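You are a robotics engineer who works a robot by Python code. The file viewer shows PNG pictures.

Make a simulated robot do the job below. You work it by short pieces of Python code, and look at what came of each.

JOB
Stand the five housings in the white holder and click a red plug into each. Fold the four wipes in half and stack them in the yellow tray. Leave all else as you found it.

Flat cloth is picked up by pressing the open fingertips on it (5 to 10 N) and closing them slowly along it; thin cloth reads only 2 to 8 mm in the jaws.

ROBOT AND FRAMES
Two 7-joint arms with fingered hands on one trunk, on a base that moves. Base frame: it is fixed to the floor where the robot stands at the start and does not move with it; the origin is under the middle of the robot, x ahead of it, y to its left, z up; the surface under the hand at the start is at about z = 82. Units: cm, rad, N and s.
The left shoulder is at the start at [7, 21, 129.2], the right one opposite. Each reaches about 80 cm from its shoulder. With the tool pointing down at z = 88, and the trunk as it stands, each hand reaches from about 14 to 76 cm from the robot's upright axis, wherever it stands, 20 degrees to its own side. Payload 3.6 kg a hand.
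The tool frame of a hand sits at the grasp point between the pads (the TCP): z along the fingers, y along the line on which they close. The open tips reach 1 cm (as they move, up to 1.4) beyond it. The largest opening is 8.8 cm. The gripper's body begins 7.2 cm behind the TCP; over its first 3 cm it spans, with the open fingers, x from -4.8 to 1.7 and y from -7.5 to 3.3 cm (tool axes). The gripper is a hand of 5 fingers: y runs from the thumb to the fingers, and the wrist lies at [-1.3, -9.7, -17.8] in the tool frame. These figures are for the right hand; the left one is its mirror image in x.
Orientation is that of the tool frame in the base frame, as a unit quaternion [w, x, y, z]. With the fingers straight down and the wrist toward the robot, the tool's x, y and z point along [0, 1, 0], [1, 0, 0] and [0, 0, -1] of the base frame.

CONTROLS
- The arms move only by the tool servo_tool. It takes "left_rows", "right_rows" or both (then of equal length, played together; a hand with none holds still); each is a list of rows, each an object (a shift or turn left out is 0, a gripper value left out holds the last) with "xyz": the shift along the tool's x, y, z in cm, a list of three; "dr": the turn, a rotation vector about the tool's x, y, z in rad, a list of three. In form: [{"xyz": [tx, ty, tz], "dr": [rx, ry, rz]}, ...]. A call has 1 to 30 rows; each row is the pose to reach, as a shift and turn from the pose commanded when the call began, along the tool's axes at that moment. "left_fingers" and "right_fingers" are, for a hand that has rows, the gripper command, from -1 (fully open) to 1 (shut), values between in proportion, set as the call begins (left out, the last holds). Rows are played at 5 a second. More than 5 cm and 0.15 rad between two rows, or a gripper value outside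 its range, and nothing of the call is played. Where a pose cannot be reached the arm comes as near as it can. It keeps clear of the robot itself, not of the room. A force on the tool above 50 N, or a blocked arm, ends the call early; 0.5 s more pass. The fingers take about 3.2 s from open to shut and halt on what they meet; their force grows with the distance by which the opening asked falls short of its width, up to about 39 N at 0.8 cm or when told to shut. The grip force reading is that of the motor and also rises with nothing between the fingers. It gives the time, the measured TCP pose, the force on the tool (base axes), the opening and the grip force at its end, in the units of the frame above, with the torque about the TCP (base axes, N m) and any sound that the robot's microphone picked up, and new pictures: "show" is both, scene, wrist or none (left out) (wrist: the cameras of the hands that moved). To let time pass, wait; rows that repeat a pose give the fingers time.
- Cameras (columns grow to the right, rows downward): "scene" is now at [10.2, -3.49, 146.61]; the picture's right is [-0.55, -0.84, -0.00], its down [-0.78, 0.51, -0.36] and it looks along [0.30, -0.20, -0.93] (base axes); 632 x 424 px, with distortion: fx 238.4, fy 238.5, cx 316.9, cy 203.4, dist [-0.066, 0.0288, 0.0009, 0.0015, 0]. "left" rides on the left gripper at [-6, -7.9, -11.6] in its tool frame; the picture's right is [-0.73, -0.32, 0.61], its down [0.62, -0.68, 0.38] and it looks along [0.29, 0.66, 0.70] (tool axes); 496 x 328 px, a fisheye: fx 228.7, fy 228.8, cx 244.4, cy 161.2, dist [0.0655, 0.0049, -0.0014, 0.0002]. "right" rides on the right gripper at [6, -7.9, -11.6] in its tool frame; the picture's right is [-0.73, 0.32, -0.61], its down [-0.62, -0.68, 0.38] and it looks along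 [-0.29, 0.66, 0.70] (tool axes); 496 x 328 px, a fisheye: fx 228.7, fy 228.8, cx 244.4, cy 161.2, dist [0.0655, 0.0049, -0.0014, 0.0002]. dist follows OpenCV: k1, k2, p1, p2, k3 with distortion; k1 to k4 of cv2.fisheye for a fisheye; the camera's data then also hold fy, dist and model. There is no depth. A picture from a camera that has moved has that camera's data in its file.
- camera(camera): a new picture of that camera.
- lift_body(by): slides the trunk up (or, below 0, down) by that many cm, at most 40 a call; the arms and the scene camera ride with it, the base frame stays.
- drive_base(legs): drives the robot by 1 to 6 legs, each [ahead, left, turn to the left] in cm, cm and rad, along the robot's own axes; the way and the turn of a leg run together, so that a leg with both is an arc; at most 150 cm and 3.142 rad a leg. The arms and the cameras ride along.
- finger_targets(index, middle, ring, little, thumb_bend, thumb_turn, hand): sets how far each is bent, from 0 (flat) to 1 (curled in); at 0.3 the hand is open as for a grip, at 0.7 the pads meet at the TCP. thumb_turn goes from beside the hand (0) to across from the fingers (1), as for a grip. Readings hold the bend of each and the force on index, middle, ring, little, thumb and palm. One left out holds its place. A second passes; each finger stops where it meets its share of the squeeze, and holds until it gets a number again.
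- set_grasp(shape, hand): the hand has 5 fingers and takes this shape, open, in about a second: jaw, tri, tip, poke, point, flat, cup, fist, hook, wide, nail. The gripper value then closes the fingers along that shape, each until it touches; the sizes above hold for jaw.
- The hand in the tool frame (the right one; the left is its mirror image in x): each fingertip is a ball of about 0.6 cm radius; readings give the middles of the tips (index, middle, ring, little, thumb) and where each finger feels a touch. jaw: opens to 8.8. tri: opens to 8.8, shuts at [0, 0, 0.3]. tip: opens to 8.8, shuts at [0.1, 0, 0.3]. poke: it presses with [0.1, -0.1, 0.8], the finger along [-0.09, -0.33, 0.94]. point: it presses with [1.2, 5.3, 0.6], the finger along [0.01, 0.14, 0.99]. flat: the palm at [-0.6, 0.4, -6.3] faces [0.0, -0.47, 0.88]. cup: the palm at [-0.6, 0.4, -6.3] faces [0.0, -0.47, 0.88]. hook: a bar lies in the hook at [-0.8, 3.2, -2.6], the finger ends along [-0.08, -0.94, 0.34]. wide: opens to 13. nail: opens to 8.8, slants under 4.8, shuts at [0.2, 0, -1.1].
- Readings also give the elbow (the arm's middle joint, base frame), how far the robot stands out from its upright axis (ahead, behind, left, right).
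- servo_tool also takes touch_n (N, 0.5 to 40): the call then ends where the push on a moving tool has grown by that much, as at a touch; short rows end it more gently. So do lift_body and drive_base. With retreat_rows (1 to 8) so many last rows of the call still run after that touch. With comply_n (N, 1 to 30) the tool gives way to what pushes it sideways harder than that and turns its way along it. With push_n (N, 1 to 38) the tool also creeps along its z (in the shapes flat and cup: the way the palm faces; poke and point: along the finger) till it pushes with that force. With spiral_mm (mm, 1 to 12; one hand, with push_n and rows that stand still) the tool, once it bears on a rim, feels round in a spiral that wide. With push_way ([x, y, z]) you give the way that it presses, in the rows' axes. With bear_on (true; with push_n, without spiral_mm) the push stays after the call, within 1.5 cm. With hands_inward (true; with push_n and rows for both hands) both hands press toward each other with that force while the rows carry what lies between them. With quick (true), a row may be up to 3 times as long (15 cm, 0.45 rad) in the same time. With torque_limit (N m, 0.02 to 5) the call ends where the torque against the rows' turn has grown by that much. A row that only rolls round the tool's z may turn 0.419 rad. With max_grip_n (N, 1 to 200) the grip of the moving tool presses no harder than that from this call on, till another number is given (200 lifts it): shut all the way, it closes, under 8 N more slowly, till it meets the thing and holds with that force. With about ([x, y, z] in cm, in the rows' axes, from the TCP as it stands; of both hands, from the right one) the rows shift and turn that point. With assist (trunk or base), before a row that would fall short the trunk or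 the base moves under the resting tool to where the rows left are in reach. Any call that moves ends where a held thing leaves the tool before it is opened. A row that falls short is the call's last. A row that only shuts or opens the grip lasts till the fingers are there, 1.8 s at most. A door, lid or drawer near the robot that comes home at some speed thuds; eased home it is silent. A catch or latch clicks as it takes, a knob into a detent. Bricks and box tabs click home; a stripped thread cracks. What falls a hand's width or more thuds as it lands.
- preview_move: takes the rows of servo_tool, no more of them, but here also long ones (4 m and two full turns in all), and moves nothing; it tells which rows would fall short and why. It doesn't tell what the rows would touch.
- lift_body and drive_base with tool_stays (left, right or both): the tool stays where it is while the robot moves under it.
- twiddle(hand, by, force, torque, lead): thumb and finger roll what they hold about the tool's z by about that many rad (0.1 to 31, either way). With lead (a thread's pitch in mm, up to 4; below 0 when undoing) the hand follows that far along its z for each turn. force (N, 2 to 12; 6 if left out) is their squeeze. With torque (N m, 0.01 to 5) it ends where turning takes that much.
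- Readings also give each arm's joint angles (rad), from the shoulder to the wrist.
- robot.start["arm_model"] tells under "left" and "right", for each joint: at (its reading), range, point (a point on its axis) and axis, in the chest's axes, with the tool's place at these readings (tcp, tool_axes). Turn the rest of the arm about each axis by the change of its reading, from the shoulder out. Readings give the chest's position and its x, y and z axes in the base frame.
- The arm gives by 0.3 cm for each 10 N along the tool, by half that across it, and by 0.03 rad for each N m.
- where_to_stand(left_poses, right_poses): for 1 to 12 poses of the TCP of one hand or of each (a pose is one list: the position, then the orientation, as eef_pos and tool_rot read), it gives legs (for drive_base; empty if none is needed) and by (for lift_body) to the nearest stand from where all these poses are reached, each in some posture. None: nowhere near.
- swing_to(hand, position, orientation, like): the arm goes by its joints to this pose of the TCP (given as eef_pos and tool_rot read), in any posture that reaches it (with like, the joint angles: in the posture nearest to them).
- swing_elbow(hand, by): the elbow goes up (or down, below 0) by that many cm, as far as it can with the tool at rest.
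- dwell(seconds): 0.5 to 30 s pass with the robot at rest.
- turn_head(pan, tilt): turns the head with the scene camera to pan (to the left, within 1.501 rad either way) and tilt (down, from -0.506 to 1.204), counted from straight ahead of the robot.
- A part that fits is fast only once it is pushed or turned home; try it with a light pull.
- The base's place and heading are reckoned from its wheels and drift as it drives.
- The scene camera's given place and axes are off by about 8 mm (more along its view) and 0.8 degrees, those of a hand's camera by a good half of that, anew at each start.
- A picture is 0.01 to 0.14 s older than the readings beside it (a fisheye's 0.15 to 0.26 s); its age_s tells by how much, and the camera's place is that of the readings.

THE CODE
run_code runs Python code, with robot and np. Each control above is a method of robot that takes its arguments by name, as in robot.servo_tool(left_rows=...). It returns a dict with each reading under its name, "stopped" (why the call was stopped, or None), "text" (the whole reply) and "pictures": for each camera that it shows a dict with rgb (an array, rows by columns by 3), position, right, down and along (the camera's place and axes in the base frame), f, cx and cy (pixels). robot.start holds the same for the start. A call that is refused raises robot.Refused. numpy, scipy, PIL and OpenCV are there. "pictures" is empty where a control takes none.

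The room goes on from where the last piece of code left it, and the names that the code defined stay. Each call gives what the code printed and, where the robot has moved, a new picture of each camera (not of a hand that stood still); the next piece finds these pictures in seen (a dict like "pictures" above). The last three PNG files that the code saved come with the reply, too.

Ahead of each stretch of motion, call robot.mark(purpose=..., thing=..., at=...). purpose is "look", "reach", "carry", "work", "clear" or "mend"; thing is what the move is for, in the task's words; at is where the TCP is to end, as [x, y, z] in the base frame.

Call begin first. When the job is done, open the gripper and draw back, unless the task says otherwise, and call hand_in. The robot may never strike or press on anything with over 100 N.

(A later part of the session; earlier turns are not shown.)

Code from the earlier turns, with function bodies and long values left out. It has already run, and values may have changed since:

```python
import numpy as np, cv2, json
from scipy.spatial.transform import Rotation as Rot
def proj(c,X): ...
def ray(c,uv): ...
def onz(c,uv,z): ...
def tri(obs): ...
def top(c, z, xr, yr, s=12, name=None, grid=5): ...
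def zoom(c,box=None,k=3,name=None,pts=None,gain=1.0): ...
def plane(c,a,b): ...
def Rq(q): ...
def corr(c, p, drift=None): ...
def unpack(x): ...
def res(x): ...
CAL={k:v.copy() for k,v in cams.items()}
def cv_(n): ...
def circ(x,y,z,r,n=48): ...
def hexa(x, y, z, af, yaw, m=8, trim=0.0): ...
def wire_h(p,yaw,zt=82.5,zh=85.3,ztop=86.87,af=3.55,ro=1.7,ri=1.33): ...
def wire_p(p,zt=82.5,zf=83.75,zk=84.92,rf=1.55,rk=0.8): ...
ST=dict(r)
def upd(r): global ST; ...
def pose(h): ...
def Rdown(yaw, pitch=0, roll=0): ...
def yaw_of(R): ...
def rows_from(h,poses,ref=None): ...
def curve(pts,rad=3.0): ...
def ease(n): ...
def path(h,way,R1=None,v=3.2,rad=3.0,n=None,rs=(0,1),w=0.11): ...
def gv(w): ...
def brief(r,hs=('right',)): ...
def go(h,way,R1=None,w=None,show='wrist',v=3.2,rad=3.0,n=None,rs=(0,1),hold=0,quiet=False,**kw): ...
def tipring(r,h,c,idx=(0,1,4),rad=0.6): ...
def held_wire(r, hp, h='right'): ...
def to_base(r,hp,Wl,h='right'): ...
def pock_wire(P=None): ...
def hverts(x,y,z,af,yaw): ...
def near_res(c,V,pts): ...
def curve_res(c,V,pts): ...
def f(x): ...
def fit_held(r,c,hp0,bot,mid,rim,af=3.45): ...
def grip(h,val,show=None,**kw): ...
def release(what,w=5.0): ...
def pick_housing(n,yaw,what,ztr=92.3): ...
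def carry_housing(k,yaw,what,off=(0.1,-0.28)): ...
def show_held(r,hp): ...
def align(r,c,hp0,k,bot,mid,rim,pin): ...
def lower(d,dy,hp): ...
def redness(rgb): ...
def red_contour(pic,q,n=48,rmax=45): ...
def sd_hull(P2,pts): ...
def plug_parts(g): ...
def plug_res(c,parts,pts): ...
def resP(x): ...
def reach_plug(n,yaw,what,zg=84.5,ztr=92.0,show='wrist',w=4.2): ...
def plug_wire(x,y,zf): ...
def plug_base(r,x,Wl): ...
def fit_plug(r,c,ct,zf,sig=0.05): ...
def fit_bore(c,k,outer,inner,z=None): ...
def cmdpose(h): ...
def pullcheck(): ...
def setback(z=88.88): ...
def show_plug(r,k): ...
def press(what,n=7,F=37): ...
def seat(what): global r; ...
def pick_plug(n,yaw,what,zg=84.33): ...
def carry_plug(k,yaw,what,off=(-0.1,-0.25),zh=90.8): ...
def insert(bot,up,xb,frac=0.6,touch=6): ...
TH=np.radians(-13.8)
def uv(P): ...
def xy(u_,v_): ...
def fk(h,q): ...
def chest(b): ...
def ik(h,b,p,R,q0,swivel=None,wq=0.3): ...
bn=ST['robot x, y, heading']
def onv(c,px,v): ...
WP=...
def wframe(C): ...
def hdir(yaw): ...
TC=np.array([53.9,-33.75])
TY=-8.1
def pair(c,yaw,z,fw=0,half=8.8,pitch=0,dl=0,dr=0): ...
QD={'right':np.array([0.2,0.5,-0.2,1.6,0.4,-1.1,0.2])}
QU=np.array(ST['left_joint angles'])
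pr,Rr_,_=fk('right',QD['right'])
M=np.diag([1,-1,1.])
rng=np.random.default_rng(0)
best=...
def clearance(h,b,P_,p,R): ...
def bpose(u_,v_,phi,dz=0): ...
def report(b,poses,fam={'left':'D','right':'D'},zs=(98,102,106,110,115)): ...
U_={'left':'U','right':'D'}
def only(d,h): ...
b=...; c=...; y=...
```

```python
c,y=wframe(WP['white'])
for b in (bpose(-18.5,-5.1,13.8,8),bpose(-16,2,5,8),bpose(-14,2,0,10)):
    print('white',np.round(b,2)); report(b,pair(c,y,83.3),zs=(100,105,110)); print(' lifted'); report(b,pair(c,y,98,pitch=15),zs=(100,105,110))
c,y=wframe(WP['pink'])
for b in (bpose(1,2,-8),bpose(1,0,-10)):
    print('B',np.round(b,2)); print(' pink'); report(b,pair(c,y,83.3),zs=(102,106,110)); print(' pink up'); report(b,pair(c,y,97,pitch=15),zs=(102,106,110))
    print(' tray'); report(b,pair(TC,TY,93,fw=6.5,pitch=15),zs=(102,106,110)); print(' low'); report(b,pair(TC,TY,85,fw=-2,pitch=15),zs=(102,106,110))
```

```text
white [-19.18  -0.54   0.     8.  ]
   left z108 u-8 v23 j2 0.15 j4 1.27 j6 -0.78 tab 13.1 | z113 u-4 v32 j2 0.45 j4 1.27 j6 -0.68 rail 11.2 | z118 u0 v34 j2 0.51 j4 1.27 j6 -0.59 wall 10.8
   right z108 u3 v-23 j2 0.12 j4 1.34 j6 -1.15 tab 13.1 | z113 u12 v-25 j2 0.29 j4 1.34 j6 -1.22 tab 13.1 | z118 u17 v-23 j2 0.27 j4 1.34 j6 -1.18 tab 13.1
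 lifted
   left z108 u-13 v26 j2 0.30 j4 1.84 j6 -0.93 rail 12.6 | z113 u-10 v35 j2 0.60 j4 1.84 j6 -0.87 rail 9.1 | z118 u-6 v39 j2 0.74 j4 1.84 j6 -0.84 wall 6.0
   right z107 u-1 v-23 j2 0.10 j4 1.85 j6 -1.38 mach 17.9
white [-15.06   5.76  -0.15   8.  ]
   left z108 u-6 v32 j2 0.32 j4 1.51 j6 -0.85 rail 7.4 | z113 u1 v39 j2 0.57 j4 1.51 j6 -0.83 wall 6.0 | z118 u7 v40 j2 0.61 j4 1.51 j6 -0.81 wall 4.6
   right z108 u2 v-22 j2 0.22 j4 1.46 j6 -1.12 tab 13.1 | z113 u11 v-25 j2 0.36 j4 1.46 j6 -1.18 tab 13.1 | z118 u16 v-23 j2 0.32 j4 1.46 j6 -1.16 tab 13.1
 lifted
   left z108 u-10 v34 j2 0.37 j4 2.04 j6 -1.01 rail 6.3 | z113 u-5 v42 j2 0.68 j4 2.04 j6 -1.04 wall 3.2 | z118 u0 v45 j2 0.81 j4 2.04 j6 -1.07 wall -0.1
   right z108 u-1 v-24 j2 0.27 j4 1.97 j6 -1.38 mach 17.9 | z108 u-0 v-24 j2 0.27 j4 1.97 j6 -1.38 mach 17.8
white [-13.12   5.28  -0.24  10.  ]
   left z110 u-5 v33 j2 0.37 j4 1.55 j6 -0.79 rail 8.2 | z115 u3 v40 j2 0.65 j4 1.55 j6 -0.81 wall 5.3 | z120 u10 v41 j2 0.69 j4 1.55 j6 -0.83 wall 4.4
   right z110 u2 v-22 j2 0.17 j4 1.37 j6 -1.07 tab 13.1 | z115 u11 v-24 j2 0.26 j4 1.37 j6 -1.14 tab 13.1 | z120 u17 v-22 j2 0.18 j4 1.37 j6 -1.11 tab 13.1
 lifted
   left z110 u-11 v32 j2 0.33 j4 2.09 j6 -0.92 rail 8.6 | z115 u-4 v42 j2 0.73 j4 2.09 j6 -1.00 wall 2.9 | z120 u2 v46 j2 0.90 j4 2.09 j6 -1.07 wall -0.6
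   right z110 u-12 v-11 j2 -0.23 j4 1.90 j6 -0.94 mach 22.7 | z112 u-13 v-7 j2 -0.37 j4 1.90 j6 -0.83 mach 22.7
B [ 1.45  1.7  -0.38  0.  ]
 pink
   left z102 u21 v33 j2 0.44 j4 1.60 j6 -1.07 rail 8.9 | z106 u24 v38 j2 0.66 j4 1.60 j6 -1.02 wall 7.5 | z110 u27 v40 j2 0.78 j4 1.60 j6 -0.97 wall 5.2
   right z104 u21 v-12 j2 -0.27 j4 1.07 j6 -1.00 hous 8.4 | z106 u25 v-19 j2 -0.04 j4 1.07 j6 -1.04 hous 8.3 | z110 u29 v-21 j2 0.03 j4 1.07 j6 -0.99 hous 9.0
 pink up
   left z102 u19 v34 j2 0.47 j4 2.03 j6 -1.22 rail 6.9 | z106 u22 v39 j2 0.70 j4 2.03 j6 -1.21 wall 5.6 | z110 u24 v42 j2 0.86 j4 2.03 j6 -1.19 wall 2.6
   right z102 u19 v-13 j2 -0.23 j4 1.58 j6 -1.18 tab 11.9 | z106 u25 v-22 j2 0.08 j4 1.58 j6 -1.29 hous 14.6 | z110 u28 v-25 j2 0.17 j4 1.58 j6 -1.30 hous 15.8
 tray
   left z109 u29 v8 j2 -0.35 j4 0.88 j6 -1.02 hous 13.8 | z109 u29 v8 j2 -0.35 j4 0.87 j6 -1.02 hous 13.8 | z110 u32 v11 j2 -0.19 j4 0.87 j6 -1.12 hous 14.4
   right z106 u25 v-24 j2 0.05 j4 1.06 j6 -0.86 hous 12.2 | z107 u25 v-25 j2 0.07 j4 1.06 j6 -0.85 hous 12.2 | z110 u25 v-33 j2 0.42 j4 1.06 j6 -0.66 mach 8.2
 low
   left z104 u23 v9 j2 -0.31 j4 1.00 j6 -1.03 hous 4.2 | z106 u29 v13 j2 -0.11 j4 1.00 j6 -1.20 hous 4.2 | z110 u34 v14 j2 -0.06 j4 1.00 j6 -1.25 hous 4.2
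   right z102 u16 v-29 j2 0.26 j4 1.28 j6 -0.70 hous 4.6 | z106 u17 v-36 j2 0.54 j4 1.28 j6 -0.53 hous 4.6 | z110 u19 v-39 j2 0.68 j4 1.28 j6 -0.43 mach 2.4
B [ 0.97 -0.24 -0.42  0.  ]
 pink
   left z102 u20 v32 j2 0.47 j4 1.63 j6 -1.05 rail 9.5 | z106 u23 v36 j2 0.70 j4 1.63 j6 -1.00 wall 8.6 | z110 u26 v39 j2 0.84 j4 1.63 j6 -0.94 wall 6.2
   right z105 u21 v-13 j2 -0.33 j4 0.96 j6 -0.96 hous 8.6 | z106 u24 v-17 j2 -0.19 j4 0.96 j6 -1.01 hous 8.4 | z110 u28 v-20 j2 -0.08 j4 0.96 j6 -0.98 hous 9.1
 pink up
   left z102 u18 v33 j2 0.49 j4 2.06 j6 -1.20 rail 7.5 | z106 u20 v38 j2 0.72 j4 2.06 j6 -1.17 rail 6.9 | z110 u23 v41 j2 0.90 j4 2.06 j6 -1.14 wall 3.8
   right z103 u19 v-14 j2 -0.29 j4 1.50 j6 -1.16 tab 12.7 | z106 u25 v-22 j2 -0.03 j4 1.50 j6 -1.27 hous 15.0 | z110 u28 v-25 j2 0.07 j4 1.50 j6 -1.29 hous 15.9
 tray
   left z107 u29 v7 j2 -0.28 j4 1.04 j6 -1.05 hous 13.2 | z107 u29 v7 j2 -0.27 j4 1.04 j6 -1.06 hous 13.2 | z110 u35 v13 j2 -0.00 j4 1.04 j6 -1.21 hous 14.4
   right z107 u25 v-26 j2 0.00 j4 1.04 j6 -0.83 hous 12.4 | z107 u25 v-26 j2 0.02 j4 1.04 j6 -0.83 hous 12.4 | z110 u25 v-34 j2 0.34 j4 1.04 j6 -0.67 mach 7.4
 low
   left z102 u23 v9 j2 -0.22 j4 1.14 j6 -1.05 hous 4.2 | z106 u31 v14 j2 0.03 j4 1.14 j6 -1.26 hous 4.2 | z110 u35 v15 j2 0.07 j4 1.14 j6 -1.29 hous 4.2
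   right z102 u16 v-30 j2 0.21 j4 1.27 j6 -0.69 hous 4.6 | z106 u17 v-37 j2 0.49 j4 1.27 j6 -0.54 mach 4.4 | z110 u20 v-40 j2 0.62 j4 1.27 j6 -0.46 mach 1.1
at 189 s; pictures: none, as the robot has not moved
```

```python
def Rquat(R): q=Rot.from_matrix(R).as_quat(); return [float(q[3]),float(q[0]),float(q[1]),float(q[2])]
b=tuple(bn)+(6,); c,y=wframe(WP['white']); PP=pair(c,y,92)
qL,e,P_=ik('left',b,*PP['left'],QD['left'],swivel=108); print(qL,e,P_[3],uv(P_[3][None,:]))
c0,Z=chest(b)
for t in np.linspace(0,1,11):
    q=QU+(qL-QU)*t; p,R,P_=fk('left',q); P_=P_@Z.T+c0; cl=clearance('left',b,P_,p,R)
    print('%.1f'%t,np.round(Z@p+c0,1),np.round(Z@R[:,2],2),np.round(P_[3],1),{k:round(v,1) for k,v in cl.items() if k in('wall','rail','tab')})
```

```text
[ 0.311  0.356 -0.575  1.651  0.281 -1.101  0.308] 2.357142907228182e-05 [ -0.81   29.917 107.995] [ -7.922  28.861 107.995]
0.0 [ 36.7  -9.7 120.3] [ 0.  0. -1.] [ 17.   18.2 144.8] {'wall': np.float64(23.3), 'rail': np.float64(37.5), 'tab': np.float64(50.1)}
0.1 [ 30.  -17.8 118.1] [-0.33 -0.46 -0.82] [ 18.2  19.2 140.4] {'wall': np.float64(22.0), 'rail': np.float64(37.5), 'tab': np.float64(47.8)}
0.2 [ 25.4 -23.7 121.1] [-0.48 -0.8  -0.37] [ 18.7  20.2 135.9] {'wall': np.float64(20.9), 'rail': np.float64(34.5), 'tab': np.float64(45.5)}
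0.3 [ 25.1 -26.4 126.8] [-0.34 -0.92  0.17] [ 18.4  21.3 131.3] {'wall': np.float64(19.9), 'rail': np.float64(30.1), 'tab': np.float64(40.9)}
0.4 [ 29.1 -25.2 131.5] [ 0.04 -0.83  0.56] [ 17.5  22.4 126.8] {'wall': np.float64(19.1), 'rail': np.float64(25.8), 'tab': np.float64(36.5)}
0.5 [ 35.7 -20.7 132.6] [ 0.52 -0.57  0.64] [ 15.9  23.6 122.6] {'wall': np.float64(18.3), 'rail': np.float64(21.8), 'tab': np.float64(32.4)}
0.6 [ 42.2 -13.9 128.8] [ 0.88 -0.25  0.39] [ 13.6  24.8 118.6] {'wall': np.float64(17.7), 'rail': np.float64(18.3), 'tab': np.float64(28.9)}
0.7 [ 46.   -6.3 120.8] [ 1.    0.01 -0.06] [ 10.7  26.  115.1] {'wall': np.float64(17.2), 'rail': np.float64(15.5), 'tab': np.float64(26.3)}
0.8 [ 45.8   0.9 110.5] [ 0.83  0.15 -0.54] [  7.2  27.3 112.1] {'wall': np.float64(16.8), 'rail': np.float64(13.2), 'tab': np.float64(24.8)}
0.9 [ 41.2   6.9 100.2] [ 0.45  0.14 -0.88] [  3.4  28.6 109.7] {'wall': np.float64(16.4), 'rail': np.float64(11.5), 'tab': np.float64(24.5)}
1.0 [33.4 11.2 92. ] [ 0. -0. -1.] [ -0.8  29.9 108. ] {'wall': np.float64(16.1), 'rail': np.float64(10.3), 'tab': np.float64(21.8)}
at 189 s; pictures: none, as the robot has not moved
```

```python
c,y=wframe(WP['white']); PP=pair(c,y,91,half=9.0)
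robot.mark(purpose="reach",thing="white wipe, left end of its middle line",at=[float(v) for v in np.r_[PP['left'][0][:2],83.4]])
r=upd(robot.lift_body(by=6)); print(r['stopped'],r['chest position'])
try:
    r=upd(robot.swing_to(hand='left',position=[float(v) for v in PP['left'][0]],orientation=Rquat(PP['left'][1]),like=[float(v) for v in qL])); brief(r,('left','right')); print(r['stands out'])
except robot.Refused as e: print('refused',e)
```

```text
None [-18.81, -0.31, 135.23]
t 193.9 stopped: None
left [33.42, 11.41, 90.99] yaw -16.8 z-axis [-0.    -0.003 -1.   ] F [-0.6, -0.1, 0.6] T [0.08, -0.04, 0.04] w 8.78 g 0.1 ff [0.0, 0.0, 0.0, 0.0, 0.0, 0.1]
   tips [[-0.51, 4.85, 0.17], [0.97, 5.01, 0.35], [2.29, 4.94, 0.06], [3.67, 4.8, -1.61], [-0.01, -4.9, 0.06]] q [0.302, 0.347, -0.572, 1.625, 0.274, -1.068, 0.298] elbow [-1.2, 29.9, 107.9]
right [34.98, -35.95, 103.03] yaw -9.8 z-axis [ 0.203 -0.034 -0.979] F [-0.2, -0.4, -1.0] T [0.05, -0.08, 0.02] w 5.94 g 0.0 ff [0.1, 0.0, 0.0, 0.0, 0.0, 0.1]
   tips [[0.75, 3.68, 0.42], [-0.71, 3.61, 0.28], [-2.03, -0.67, -4.63], [-3.09, -0.76, -5.25], [-0.03, -3.7, 0.2]] q [0.129, 0.412, 0.138, 1.878, 0.293, -1.19, 0.169] elbow [-5.7, -33.8, 107.9]
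  >> stops so far: 1
[59.0, 27.0, 37.0, 41.0]
at 194 s; pictures: scene, right, left
```

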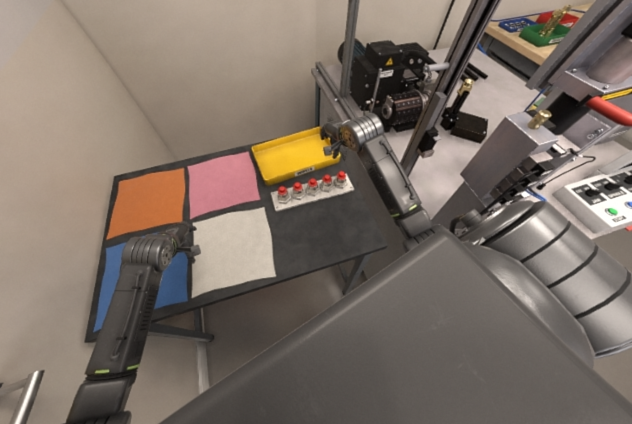

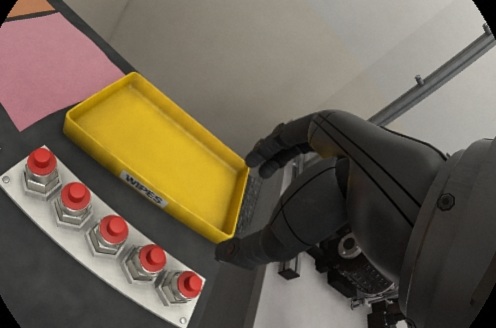

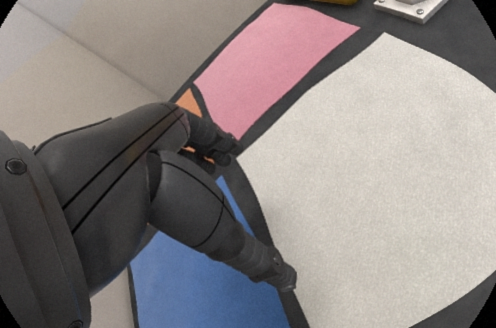

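```python
cl=corr(seen['left'],CAL['left']); print(onz(cl,[(237,160),(385,32)],82.6),WP['white'][1:3])
def plan2(T,v=3.0,rad=3.0,rs=(0,1),n=None,hold=0):
    # T: hand -> (waypoints, R)
    if n is None: n=max(len(path(h,w_,R_,v,rad,None,rs)) for h,(w_,R_) in T.items())
    out={}
    for h,(w_,R_) in T.items():
        ps=path(h,w_,R_,v,rad,n,rs); ps+=[ps[-1]]*hold; out[h+'_rows']=rows_from(h,ps)
    return out
def go2(T,w=None,show='both',preview=True,v=3.0,rad=3.0,rs=(0,1),n=None,hold=0,**kw):
    a=plan2(T,v,rad,rs,n,hold)
    if preview:
        t=robot.preview_move(**a)['text']
        if not t.startswith('every row is in reach'): print('PREVIEW:',t); raise RuntimeError('short')
    if w is not None:
        for h in T: a[h+'_fingers']=gv(w)
    if show: a['show']=show
    r=upd(robot.servo_tool(**a,**kw)); brief(r,tuple(T)); print('elbows uv',uv(np.array([r['left_elbow'],r['right_elbow']])).round(1).tolist()); return r
PP=pair(c,y,84.6,half=9.0)
robot.mark(purpose="reach",thing="white wipe, both ends of its middle line",at=[float(v) for v in np.r_[PP['right'][0][:2],83.4]])
upd(robot.set_grasp(shape='jaw',hand='right'))
pr=PP['right'][0]
r=go2({'left':([PP['left'][0]],PP['left'][1]),'right':([[pr[0]+1,pr[1]-3,94],pr],PP['right'][1])},w=5.0,rad=5,v=3.6)
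```

```text
[[ 46.11   11.178  82.6  ]
 [ 39.045 -12.609  82.6  ]] [(46.3, 11), (39.3, -12.7)]
t 199.1 stopped: None
left [33.44, 11.63, 84.63] yaw -16.8 z-axis [ 0.001 -0.002 -1.   ] F [-0.5, 0.0, 0.5] T [0.03, -0.03, 0.02] w 4.94 g 0.0 ff [0.1, 0.0, 0.1, 0.0, 0.1, 0.0]
   tips [[-0.47, 3.13, 0.5], [0.94, 3.14, 0.31], [2.24, 3.19, -0.1], [3.55, 3.35, -1.02], [0.03, -3.14, 0.17]] q [0.286, 0.302, -0.595, 1.408, 0.244, -0.864, 0.272] elbow [-1.5, 28.5, 107.4]
right [28.39, -5.81, 84.57] yaw -17.0 z-axis [ 0.005  0.004 -1.   ] F [-0.2, -0.2, -0.1] T [0.03, -0.03, 0.02] w 4.98 g 0.1 ff [0.0, 0.0, 0.0, 0.1, 0.0, 0.1]
   tips [[0.48, 3.05, 0.38], [-0.85, 3.11, 0.46], [-2.28, 3.07, -0.02], [-3.63, 3.27, -1.03], [0.03, -3.05, 0.31]] q [0.089, -0.033, -0.513, 1.489, -0.485, -1.148, 0.922] elbow [-6.9, -18.7, 105.0]
  >> left joints allow a turn about the tool's z of: [1.571, -1.047]
  >> right joints allow a turn about the tool's z of: [0.175, -2.793]
  >> stops so far: 1
elbows uv [[-8.3, 27.3, 107.4], [-2.2, -19.8, 105.0]]
at 199 s; pictures: scene, right, left
```

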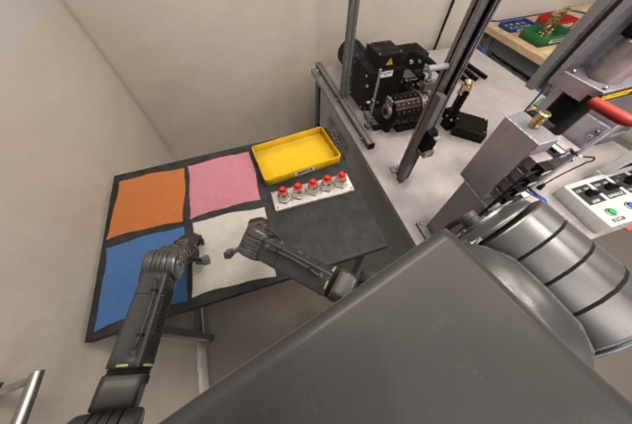

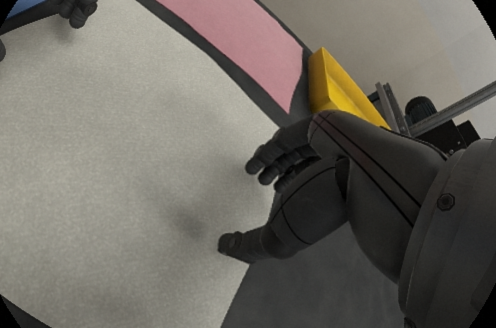

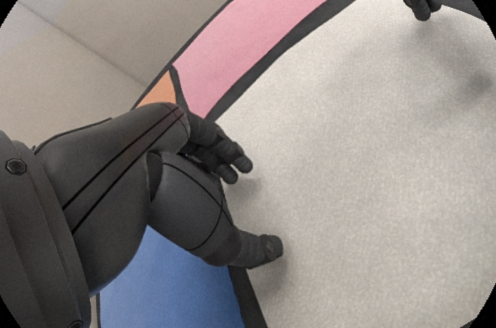

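```python
robot.mark(purpose="work",thing="white wipe, pinch up its middle",at=[28.4,-5.8,83.4])
row=[{'dr':[0,0,0]}]*5
# sign of a forward pitch in tool axes
dr=Rot.from_matrix(Rdown(0).T@Rdown(0,1.5)).as_rotvec(); print(dr)
row=[{'dr':[float(v) for v in dr]}]*5
r=upd(robot.servo_tool(left_rows=row,right_rows=row,push_n=7)); brief(r,('left','right'))
for h in ('left','right'): print([l for l in r['text'].split('\n') if l.startswith(h+'_touch')])
```

```text
[-0.026  0.     0.   ]
t 200.5 stopped: None
left [33.42, 11.62, 83.4] yaw -16.9 z-axis [ 0.022 -0.003 -1.   ] F [-0.6, -0.4, 0.3] T [0.08, -0.03, 0.04] w 4.94 g 0.0 ff [0.0, 0.0, 0.0, 0.1, 0.0, 0.0]
   tips [[-0.47, 3.13, 0.5], [0.94, 3.14, 0.31], [2.24, 3.19, -0.1], [3.55, 3.35, -1.02], [0.03, -3.14, 0.17]] q [0.274, 0.291, -0.597, 1.368, 0.22, -0.801, 0.274] elbow [-1.8, 28.2, 107.2]
right [28.39, -5.78, 83.32] yaw -17.0 z-axis [ 0.026 -0.011 -1.   ] F [-0.3, -0.3, -0.5] T [0.04, -0.07, 0.03] w 4.98 g 0.1 ff [0.0, 0.0, 0.1, 0.0, 0.0, 0.0]
   tips [[0.48, 3.05, 0.38], [-0.85, 3.11, 0.46], [-2.28, 3.07, -0.02], [-3.63, 3.27, -1.03], [0.03, -3.05, 0.31]] q [0.087, -0.037, -0.524, 1.438, -0.531, -1.098, 0.965] elbow [-7.0, -18.5, 105.0]
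  >> left joints allow a turn about the tool's z of: [1.571, -1.047]
  >> right joints allow a turn about the tool's z of: [0.175, -2.793]
  >> stops so far: 1
[]
[]
at 200 s; pictures: scene, right, left
```

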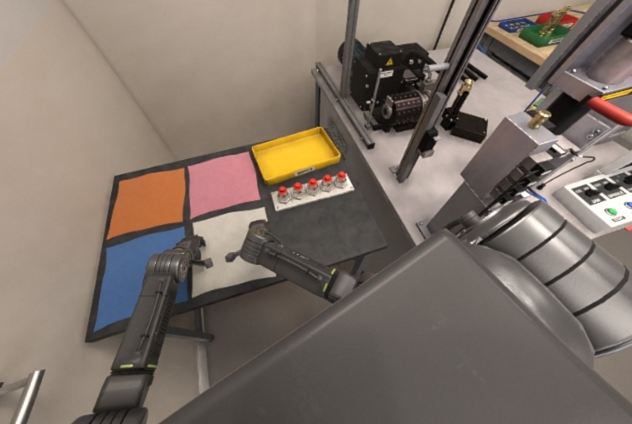

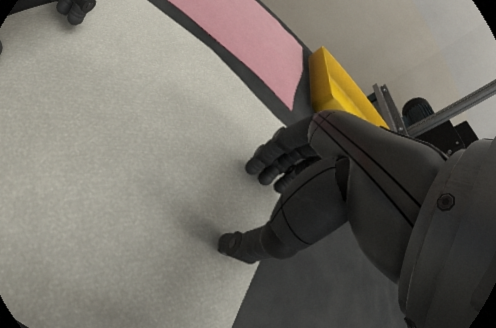

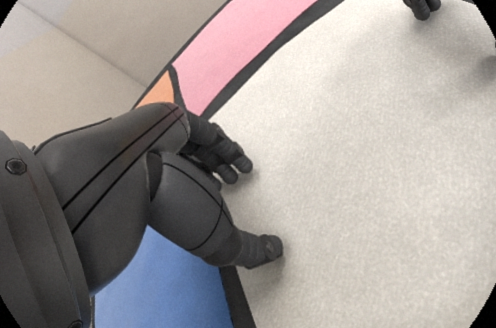

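```python
r=upd(robot.servo_tool(left_rows=[{}]*5,right_rows=[{}]*5,push_n=7)); brief(r,('left','right'))
for h in ('left','right'): print([l for l in r['text'].split('\n') if l.startswith(h+'_touch')])
```

```text
t 202.1 stopped: None
left [33.56, 11.54, 83.09] yaw -16.8 z-axis [ 0.02  -0.003 -1.   ] F [-0.3, -0.2, 8.1] T [0.1, 0.16, 0.02] w 5.22 g 5.0 ff [0.2, 0.0, 0.0, 0.1, 0.1, 0.0]
   tips [[-0.47, 3.13, 0.5], [0.94, 3.14, 0.31], [2.24, 3.19, -0.1], [3.55, 3.35, -1.02], [0.02, -3.14, 0.32]] q [0.286, 0.283, -0.6, 1.339, 0.225, -0.791, 0.267] elbow [-1.5, 27.9, 107.2]
right [28.46, -5.79, 83.06] yaw -16.9 z-axis [ 0.023 -0.008 -1.   ] F [-0.5, -0.1, 5.7] T [0.06, 0.14, 0.01] w 4.91 g 0.1 ff [0.0, 0.0, 0.1, 0.1, 0.0, 0.0]
   tips [[0.48, 3.05, 0.38], [-0.85, 2.98, 0.4], [-2.28, 3.07, -0.02], [-3.63, 3.27, -1.03], [-0.05, -3.17, 0.12]] q [0.094, -0.04, -0.52, 1.417, -0.525, -1.089, 0.965] elbow [-6.7, -18.4, 105.01]
  >> left joints allow a turn about the tool's z of: [1.571, -0.873]
  >> right joints allow a turn about the tool's z of: [0.175, -2.618]
  >> stops so far: 1
[]
[]
at 202 s; pictures: scene, left
```

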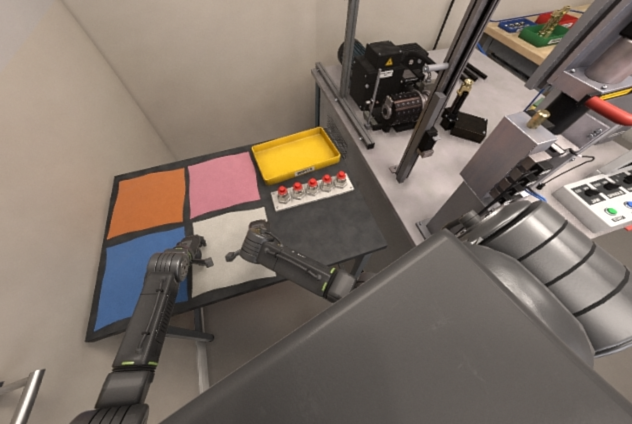

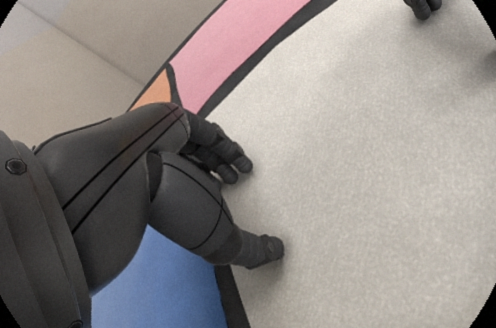

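```python
def cop(r,h,F0=(0,0,0),T0=(0.05,-0.03,0.02)):
    F=np.array(r[h+'_contact_force'])-F0; T=np.array(r[h+'_wrist_torque'])-T0; R=Rq(r[h+'_tool_rot'])
    c_=np.array([-T[1],T[0],0])*100/max(F[2],0.5); return np.round(R.T@c_,1)[:2]
row=[{'dr':[0.03,0,0]}]*4
r=upd(robot.servo_tool(left_rows=row,right_rows=row,push_n=7)); brief(r,('left','right'))
print(cop(r,'left'),cop(r,'right'))
```

```text
t 203.0 stopped: stopped in row 3 (left hand): the held thing left the tool; the commanded pose is now the measured one
left [33.43, 11.58, 83.03] yaw -16.8 z-axis [ 0.002  0.001 -1.   ] F [-2.2, 0.3, 1.9] T [0.02, -0.16, 0.01] w 4.99 g 0.2 ff [0.1, 0.0, 0.0, 0.1, 0.0, 0.0]
   tips [[-0.5, 3.27, 0.27], [0.94, 2.87, 0.28], [2.29, 3.08, -0.05], [3.48, 3.18, -1.06], [0.01, -3.32, 0.19]] q [0.288, 0.283, -0.6, 1.344, 0.232, -0.81, 0.265] elbow [-1.4, 27.9, 107.2]
right [28.51, -5.8, 83.08] yaw -16.9 z-axis [ 0.007  0.    -1.   ] F [-0.4, -0.9, 1.1] T [0.02, -0.01, 0.02] w 5.19 g 0.1 ff [0.0, 0.0, 0.1, 0.1, 0.0, 0.0]
   tips [[0.48, 3.05, 0.38], [-0.85, 3.12, 0.35], [-2.28, 3.07, -0.02], [-3.63, 3.27, -1.03], [-0.04, -3.19, 0.34]] q [0.098, -0.04, -0.513, 1.422, -0.504, -1.098, 0.949] elbow [-6.7, -18.5, 105.0]
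  >> left joints allow a turn about the tool's z of: [1.396, -1.047]
  >> right joints allow a turn about the tool's z of: [0.175, -2.618]
  >> stops so far: 1
  >> stopped in row 3 (left hand): the held thing left the tool; the commanded pose is now the measured one
[0.5 7. ] [-3.1 -0.9]
at 203 s; pictures: scene
```

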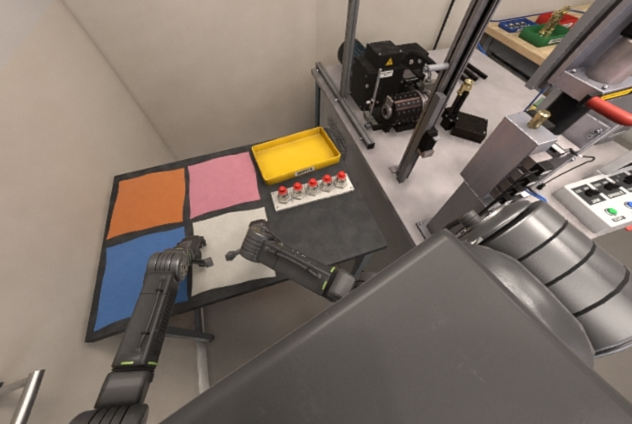

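```python
r=upd(robot.servo_tool(left_rows=[{}]*4,right_rows=[{}]*4,push_n=7)); brief(r,('left','right'))
print(cop(r,'left'),cop(r,'right'))
```

```text
t 204.5 stopped: None
left [33.34, 11.58, 83.02] yaw -16.8 z-axis [ 0.007  0.    -1.   ] F [-4.1, -0.4, 7.7] T [0.12, -0.17, 0.04] w 4.92 g 0.1 ff [0.0, 0.0, 0.1, 0.0, 0.0, 0.0]
   tips [[-0.54, 3.11, 0.24], [0.94, 3.03, 0.28], [2.29, 3.08, -0.05], [3.59, 3.31, -1.03], [0.0, -3.19, 0.15]] q [0.29, 0.281, -0.6, 1.335, 0.23, -0.801, 0.265] elbow [-1.4, 27.8, 107.2]
right [28.53, -5.75, 83.08] yaw -17.1 z-axis [ 0.01   0.003 -1.   ] F [0.4, 0.7, 9.6] T [0.04, 0.08, -0.1] w 5.19 g 0.0 ff [0.0, 0.0, 0.0, 0.1, 0.1, 0.1]
   tips [[0.57, 3.11, 0.26], [-0.97, 3.13, 0.45], [-2.28, 3.07, -0.02], [-3.63, 3.27, -1.03], [0.17, -3.15, 0.26]] q [0.103, -0.044, -0.51, 1.41, -0.503, -1.093, 0.953] elbow [-6.5, -18.4, 105.1]
  >> left joints allow a turn about the tool's z of: [1.396, -1.047]
  >> right joints allow a turn about the tool's z of: [0.175, -2.618]
  >> stops so far: 1
[1.4 1.5] [-0.4 -1.1]
at 204 s; pictures: scene
```

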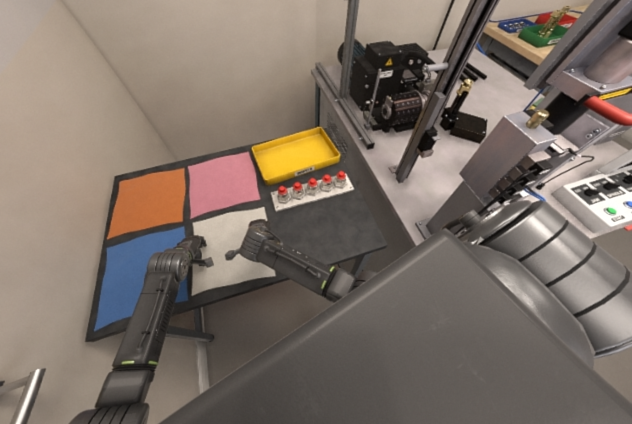

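```python
r=upd(robot.servo_tool(left_rows=[{}]*12,right_rows=[{}]*12,push_n=7,left_fingers=1.0,right_fingers=1.0,max_grip_n=25,show='both')); brief(r,('left','right'))
def scene_top(r,name='a.png',xr=(8,82),yr=(-52,46),s=11,z=82.7):
    c=corr(r['pictures']['scene'] if 'pictures' in r else r,CAL['scene']); return top(c,z,xr,yr,s,name)
scene_top(r,'a.png',(8,55),(-22,26),20)
zoom(r['pictures']['right'],None,2,'b.png',gain=1.3); zoom(r['pictures']['left'],None,2,'c.png',gain=1.0)
```

```text
t 207.3 stopped: stopped in row 1 (right hand): the held thing left the tool; the commanded pose is now the measured one
left [33.58, 11.57, 83.1] yaw -16.9 z-axis [ 0.002  0.001 -1.   ] F [-0.6, -0.3, 0.1] T [0.04, -0.08, 0.02] w 1.3 g 25.4 ff [0.0, 0.0, 0.1, 0.1, 0.1, 0.0]
   tips [[-0.47, -0.59, 0.01], [0.94, 1.67, 0.06], [2.23, 0.76, -0.02], [3.51, 0.93, -1.01], [0.18, 0.29, -0.55]] q [0.293, 0.281, -0.6, 1.34, 0.234, -0.813, 0.264] elbow [-1.3, 27.9, 107.3]
right [28.73, -5.82, 82.93] yaw -16.8 z-axis [ 0.011 -0.002 -1.   ] F [-0.7, -1.2, 3.5] T [-0.04, -0.06, -0.01] w 0.0 g 0.0 ff [0.0, 0.1, 0.1, 0.0, 0.0, 0.0]
   tips [[0.56, -0.3, 0.21], [-0.91, 0.55, 0.23], [-2.26, 0.45, -0.09], [-3.59, -0.01, -1.01], [-0.38, -0.18, 0.06]] q [0.103, -0.044, -0.511, 1.41, -0.508, -1.091, 0.953] elbow [-6.5, -18.4, 105.1]
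  >> left joints allow a turn about the tool's z of: [1.396, -1.047]
  >> right joints allow a turn about the tool's z of: [0.175, -2.618]
  >> stops so far: 1
  >> stopped in row 1 (right hand): the held thing left the tool; the commanded pose is now the measured one
at 208 s; pictures: scene, right, left, a.png, b.png, c.png
```

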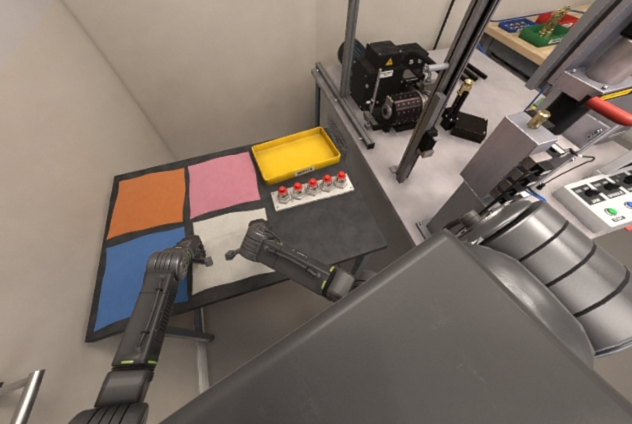

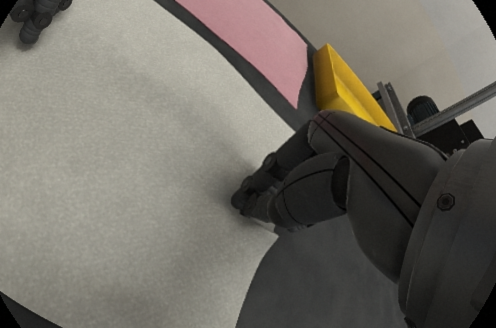

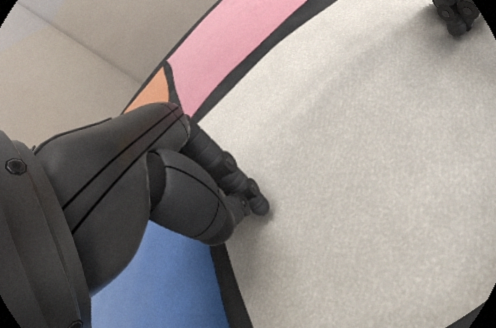

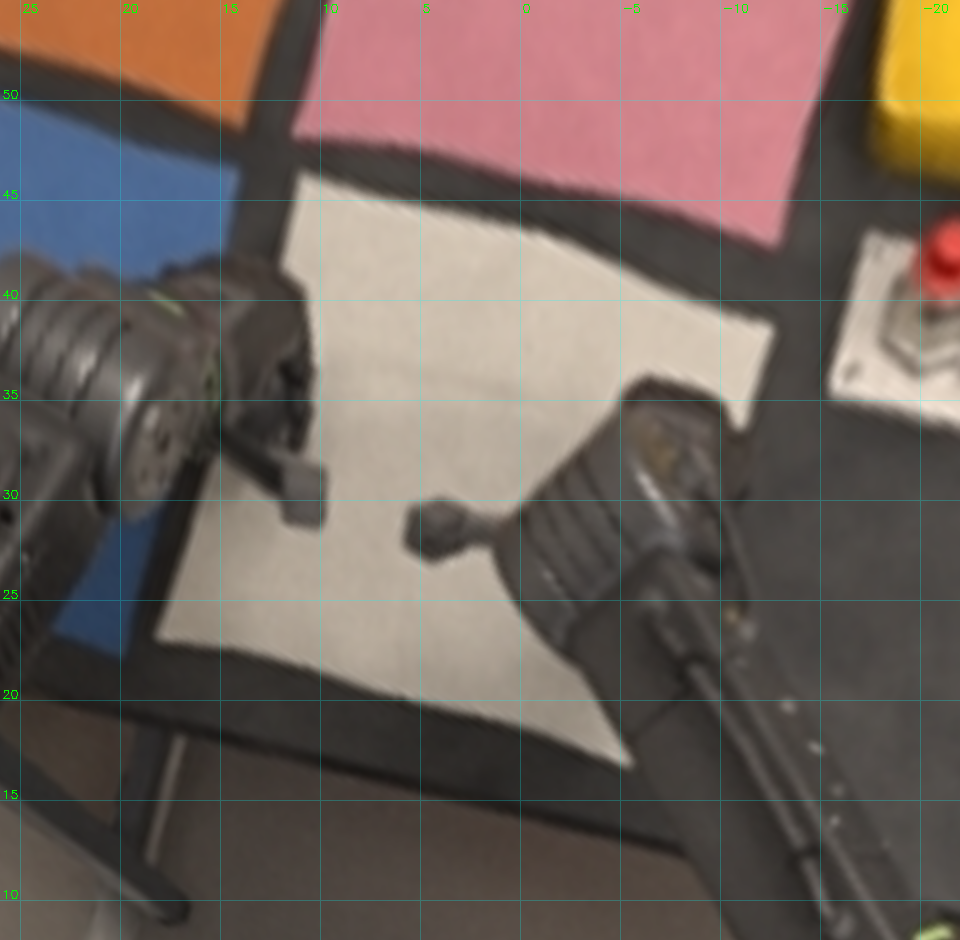

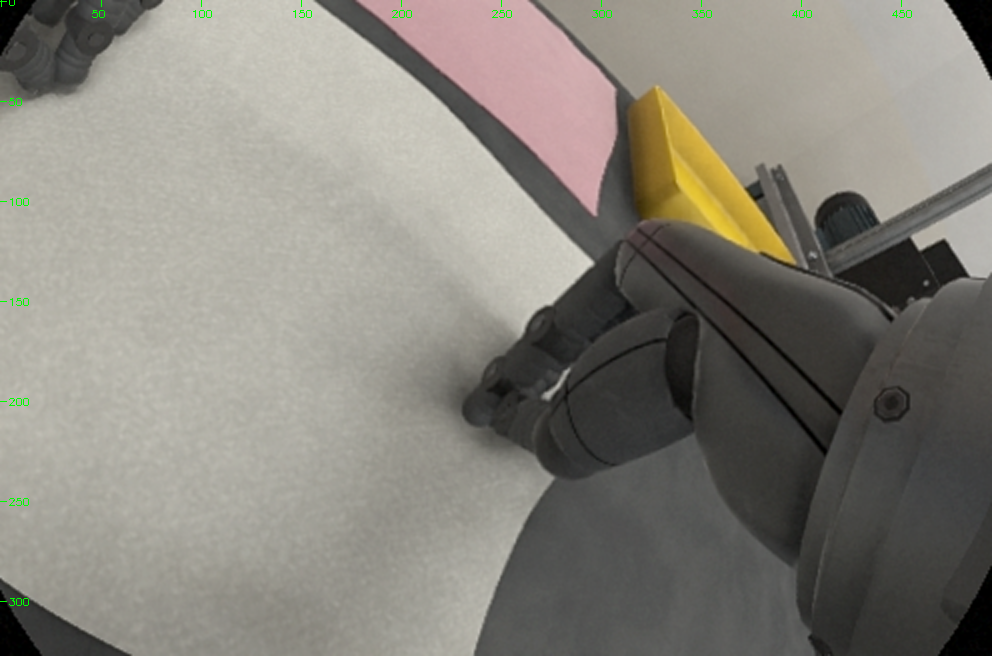

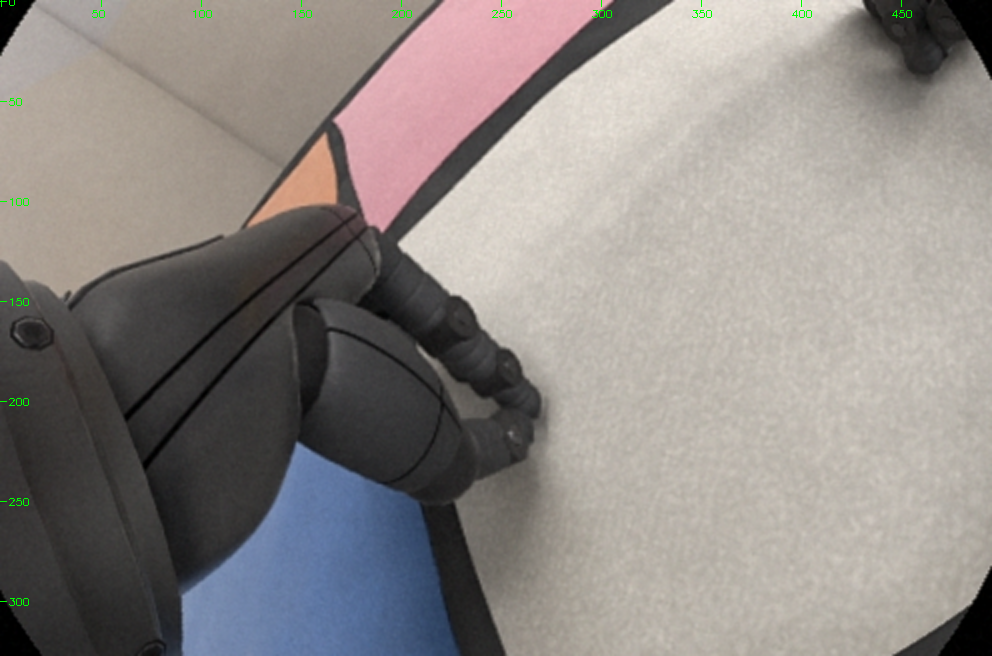

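```python
robot.mark(purpose="mend",thing="white wipe, first pinch slid off",at=[28.5,-5.8,85])
row=[{'xyz':[0,0,-0.8]},{'xyz':[0,0,-1.6]},{'xyz':[0,0,-2.0]}]
r=upd(robot.servo_tool(left_rows=row,right_rows=row,show='both')); brief(r,('left','right'))
scene_top(r,'a.png',(8,55),(-22,26),20)
zoom(r['pictures']['right'],None,2,'b.png',gain=1.3); zoom(r['pictures']['left'],None,2,'c.png',gain=0.8)
```

```text
t 209.8 stopped: None
left [33.59, 11.4, 85.02] yaw -16.9 z-axis [ 0.002  0.001 -1.   ] F [-1.0, -0.8, -0.3] T [0.12, -0.11, 0.05] w 0.0 g 3.4 ff [0.0, 0.0, 0.0, 0.0, 0.0, 0.0]
   tips [[-0.58, -0.13, 0.2], [0.87, 0.81, 0.33], [2.3, 0.3, 0.24], [3.5, 0.35, -0.95], [0.37, -0.13, 0.09]] q [0.29, 0.297, -0.593, 1.415, 0.236, -0.876, 0.274] elbow [-1.4, 28.3, 107.4]
right [28.68, -5.83, 84.81] yaw -16.8 z-axis [ 0.011 -0.002 -1.   ] F [-0.3, 0.0, -0.8] T [0.0, -0.08, -0.02] w 0.0 g 3.3 ff [0.1, 0.0, 0.1, 0.1, 0.1, 0.0]
   tips [[0.67, 0.05, 0.28], [-0.97, 0.21, 0.34], [-2.26, 0.45, -0.09], [-3.58, 0.38, -1.05], [-0.08, 0.49, -0.11]] q [0.119, 0.003, -0.567, 1.485, -0.461, -1.169, 0.97] elbow [-6.1, -19.7, 105.1]
  >> left joints allow a turn about the tool's z of: [1.571, -1.047]
  >> right joints allow a turn about the tool's z of: [0.349, -2.793]
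  >> stops so far: 1
at 210 s; pictures: scene, right, left, a.png, b.png, c.png
```

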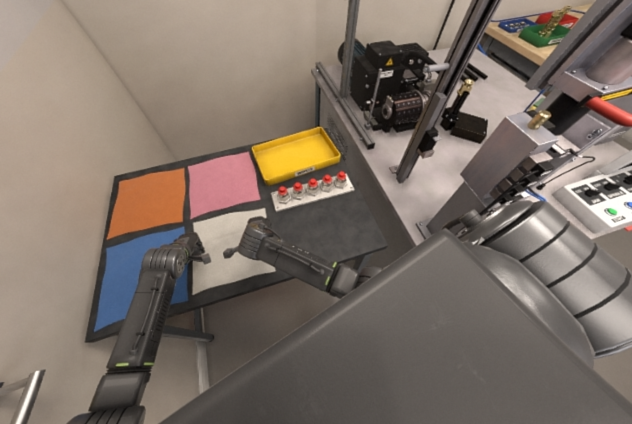

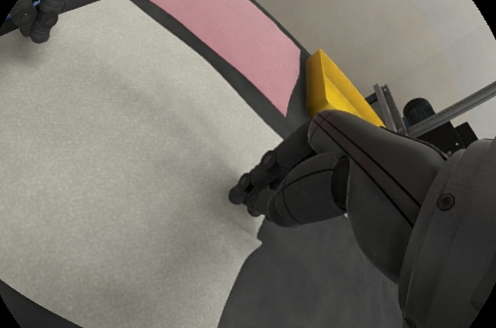

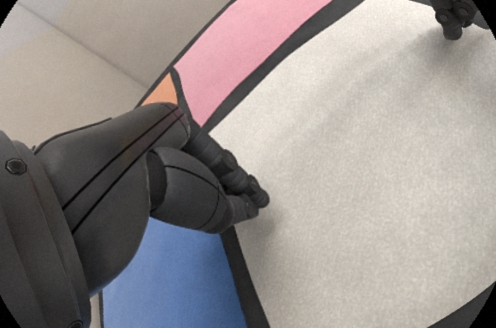

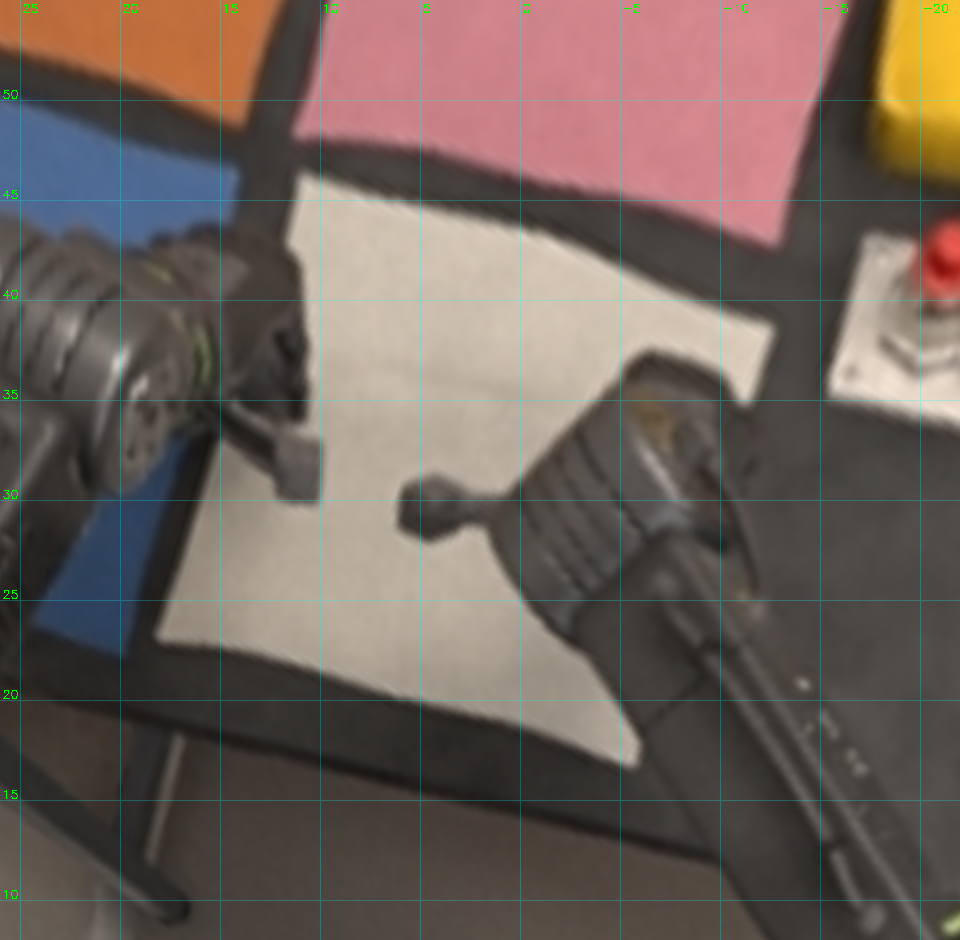

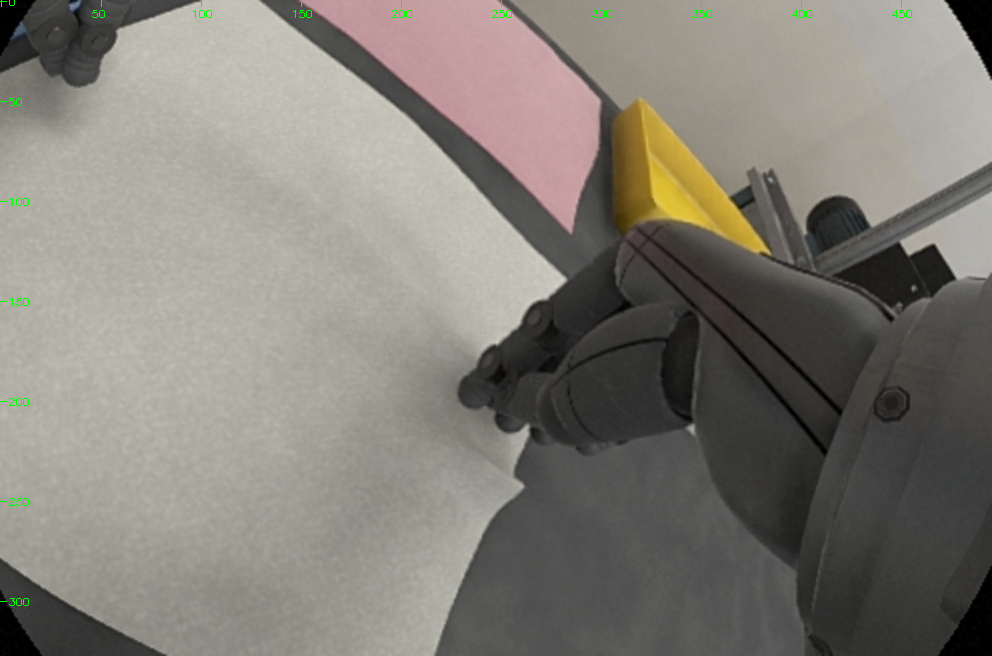

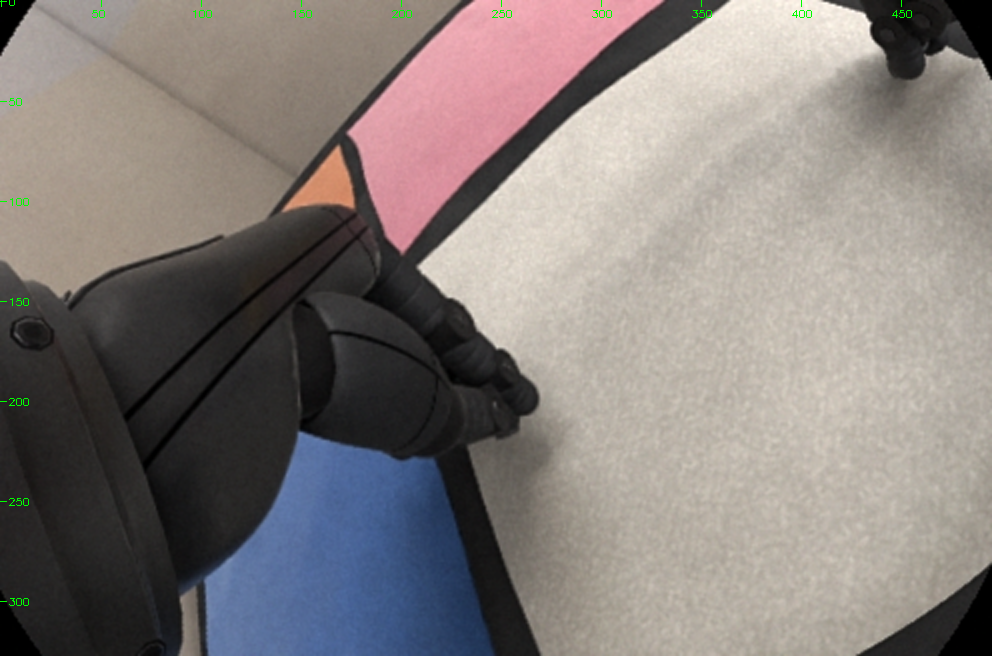

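```python
cr=corr(r['pictures']['right'],CAL['right']); cl=corr(r['pictures']['left'],CAL['left'])
top(cr,82.45,(12,48),(-16,20),26,'a.png',2)
top(cl,82.45,(12,48),(-16,20),26,'b.png',2)
zoom(cr,(200,170,320,300),8,'c.png',gain=1.2)
```

```text
at 210 s; pictures: a.png, b.png, c.png
```

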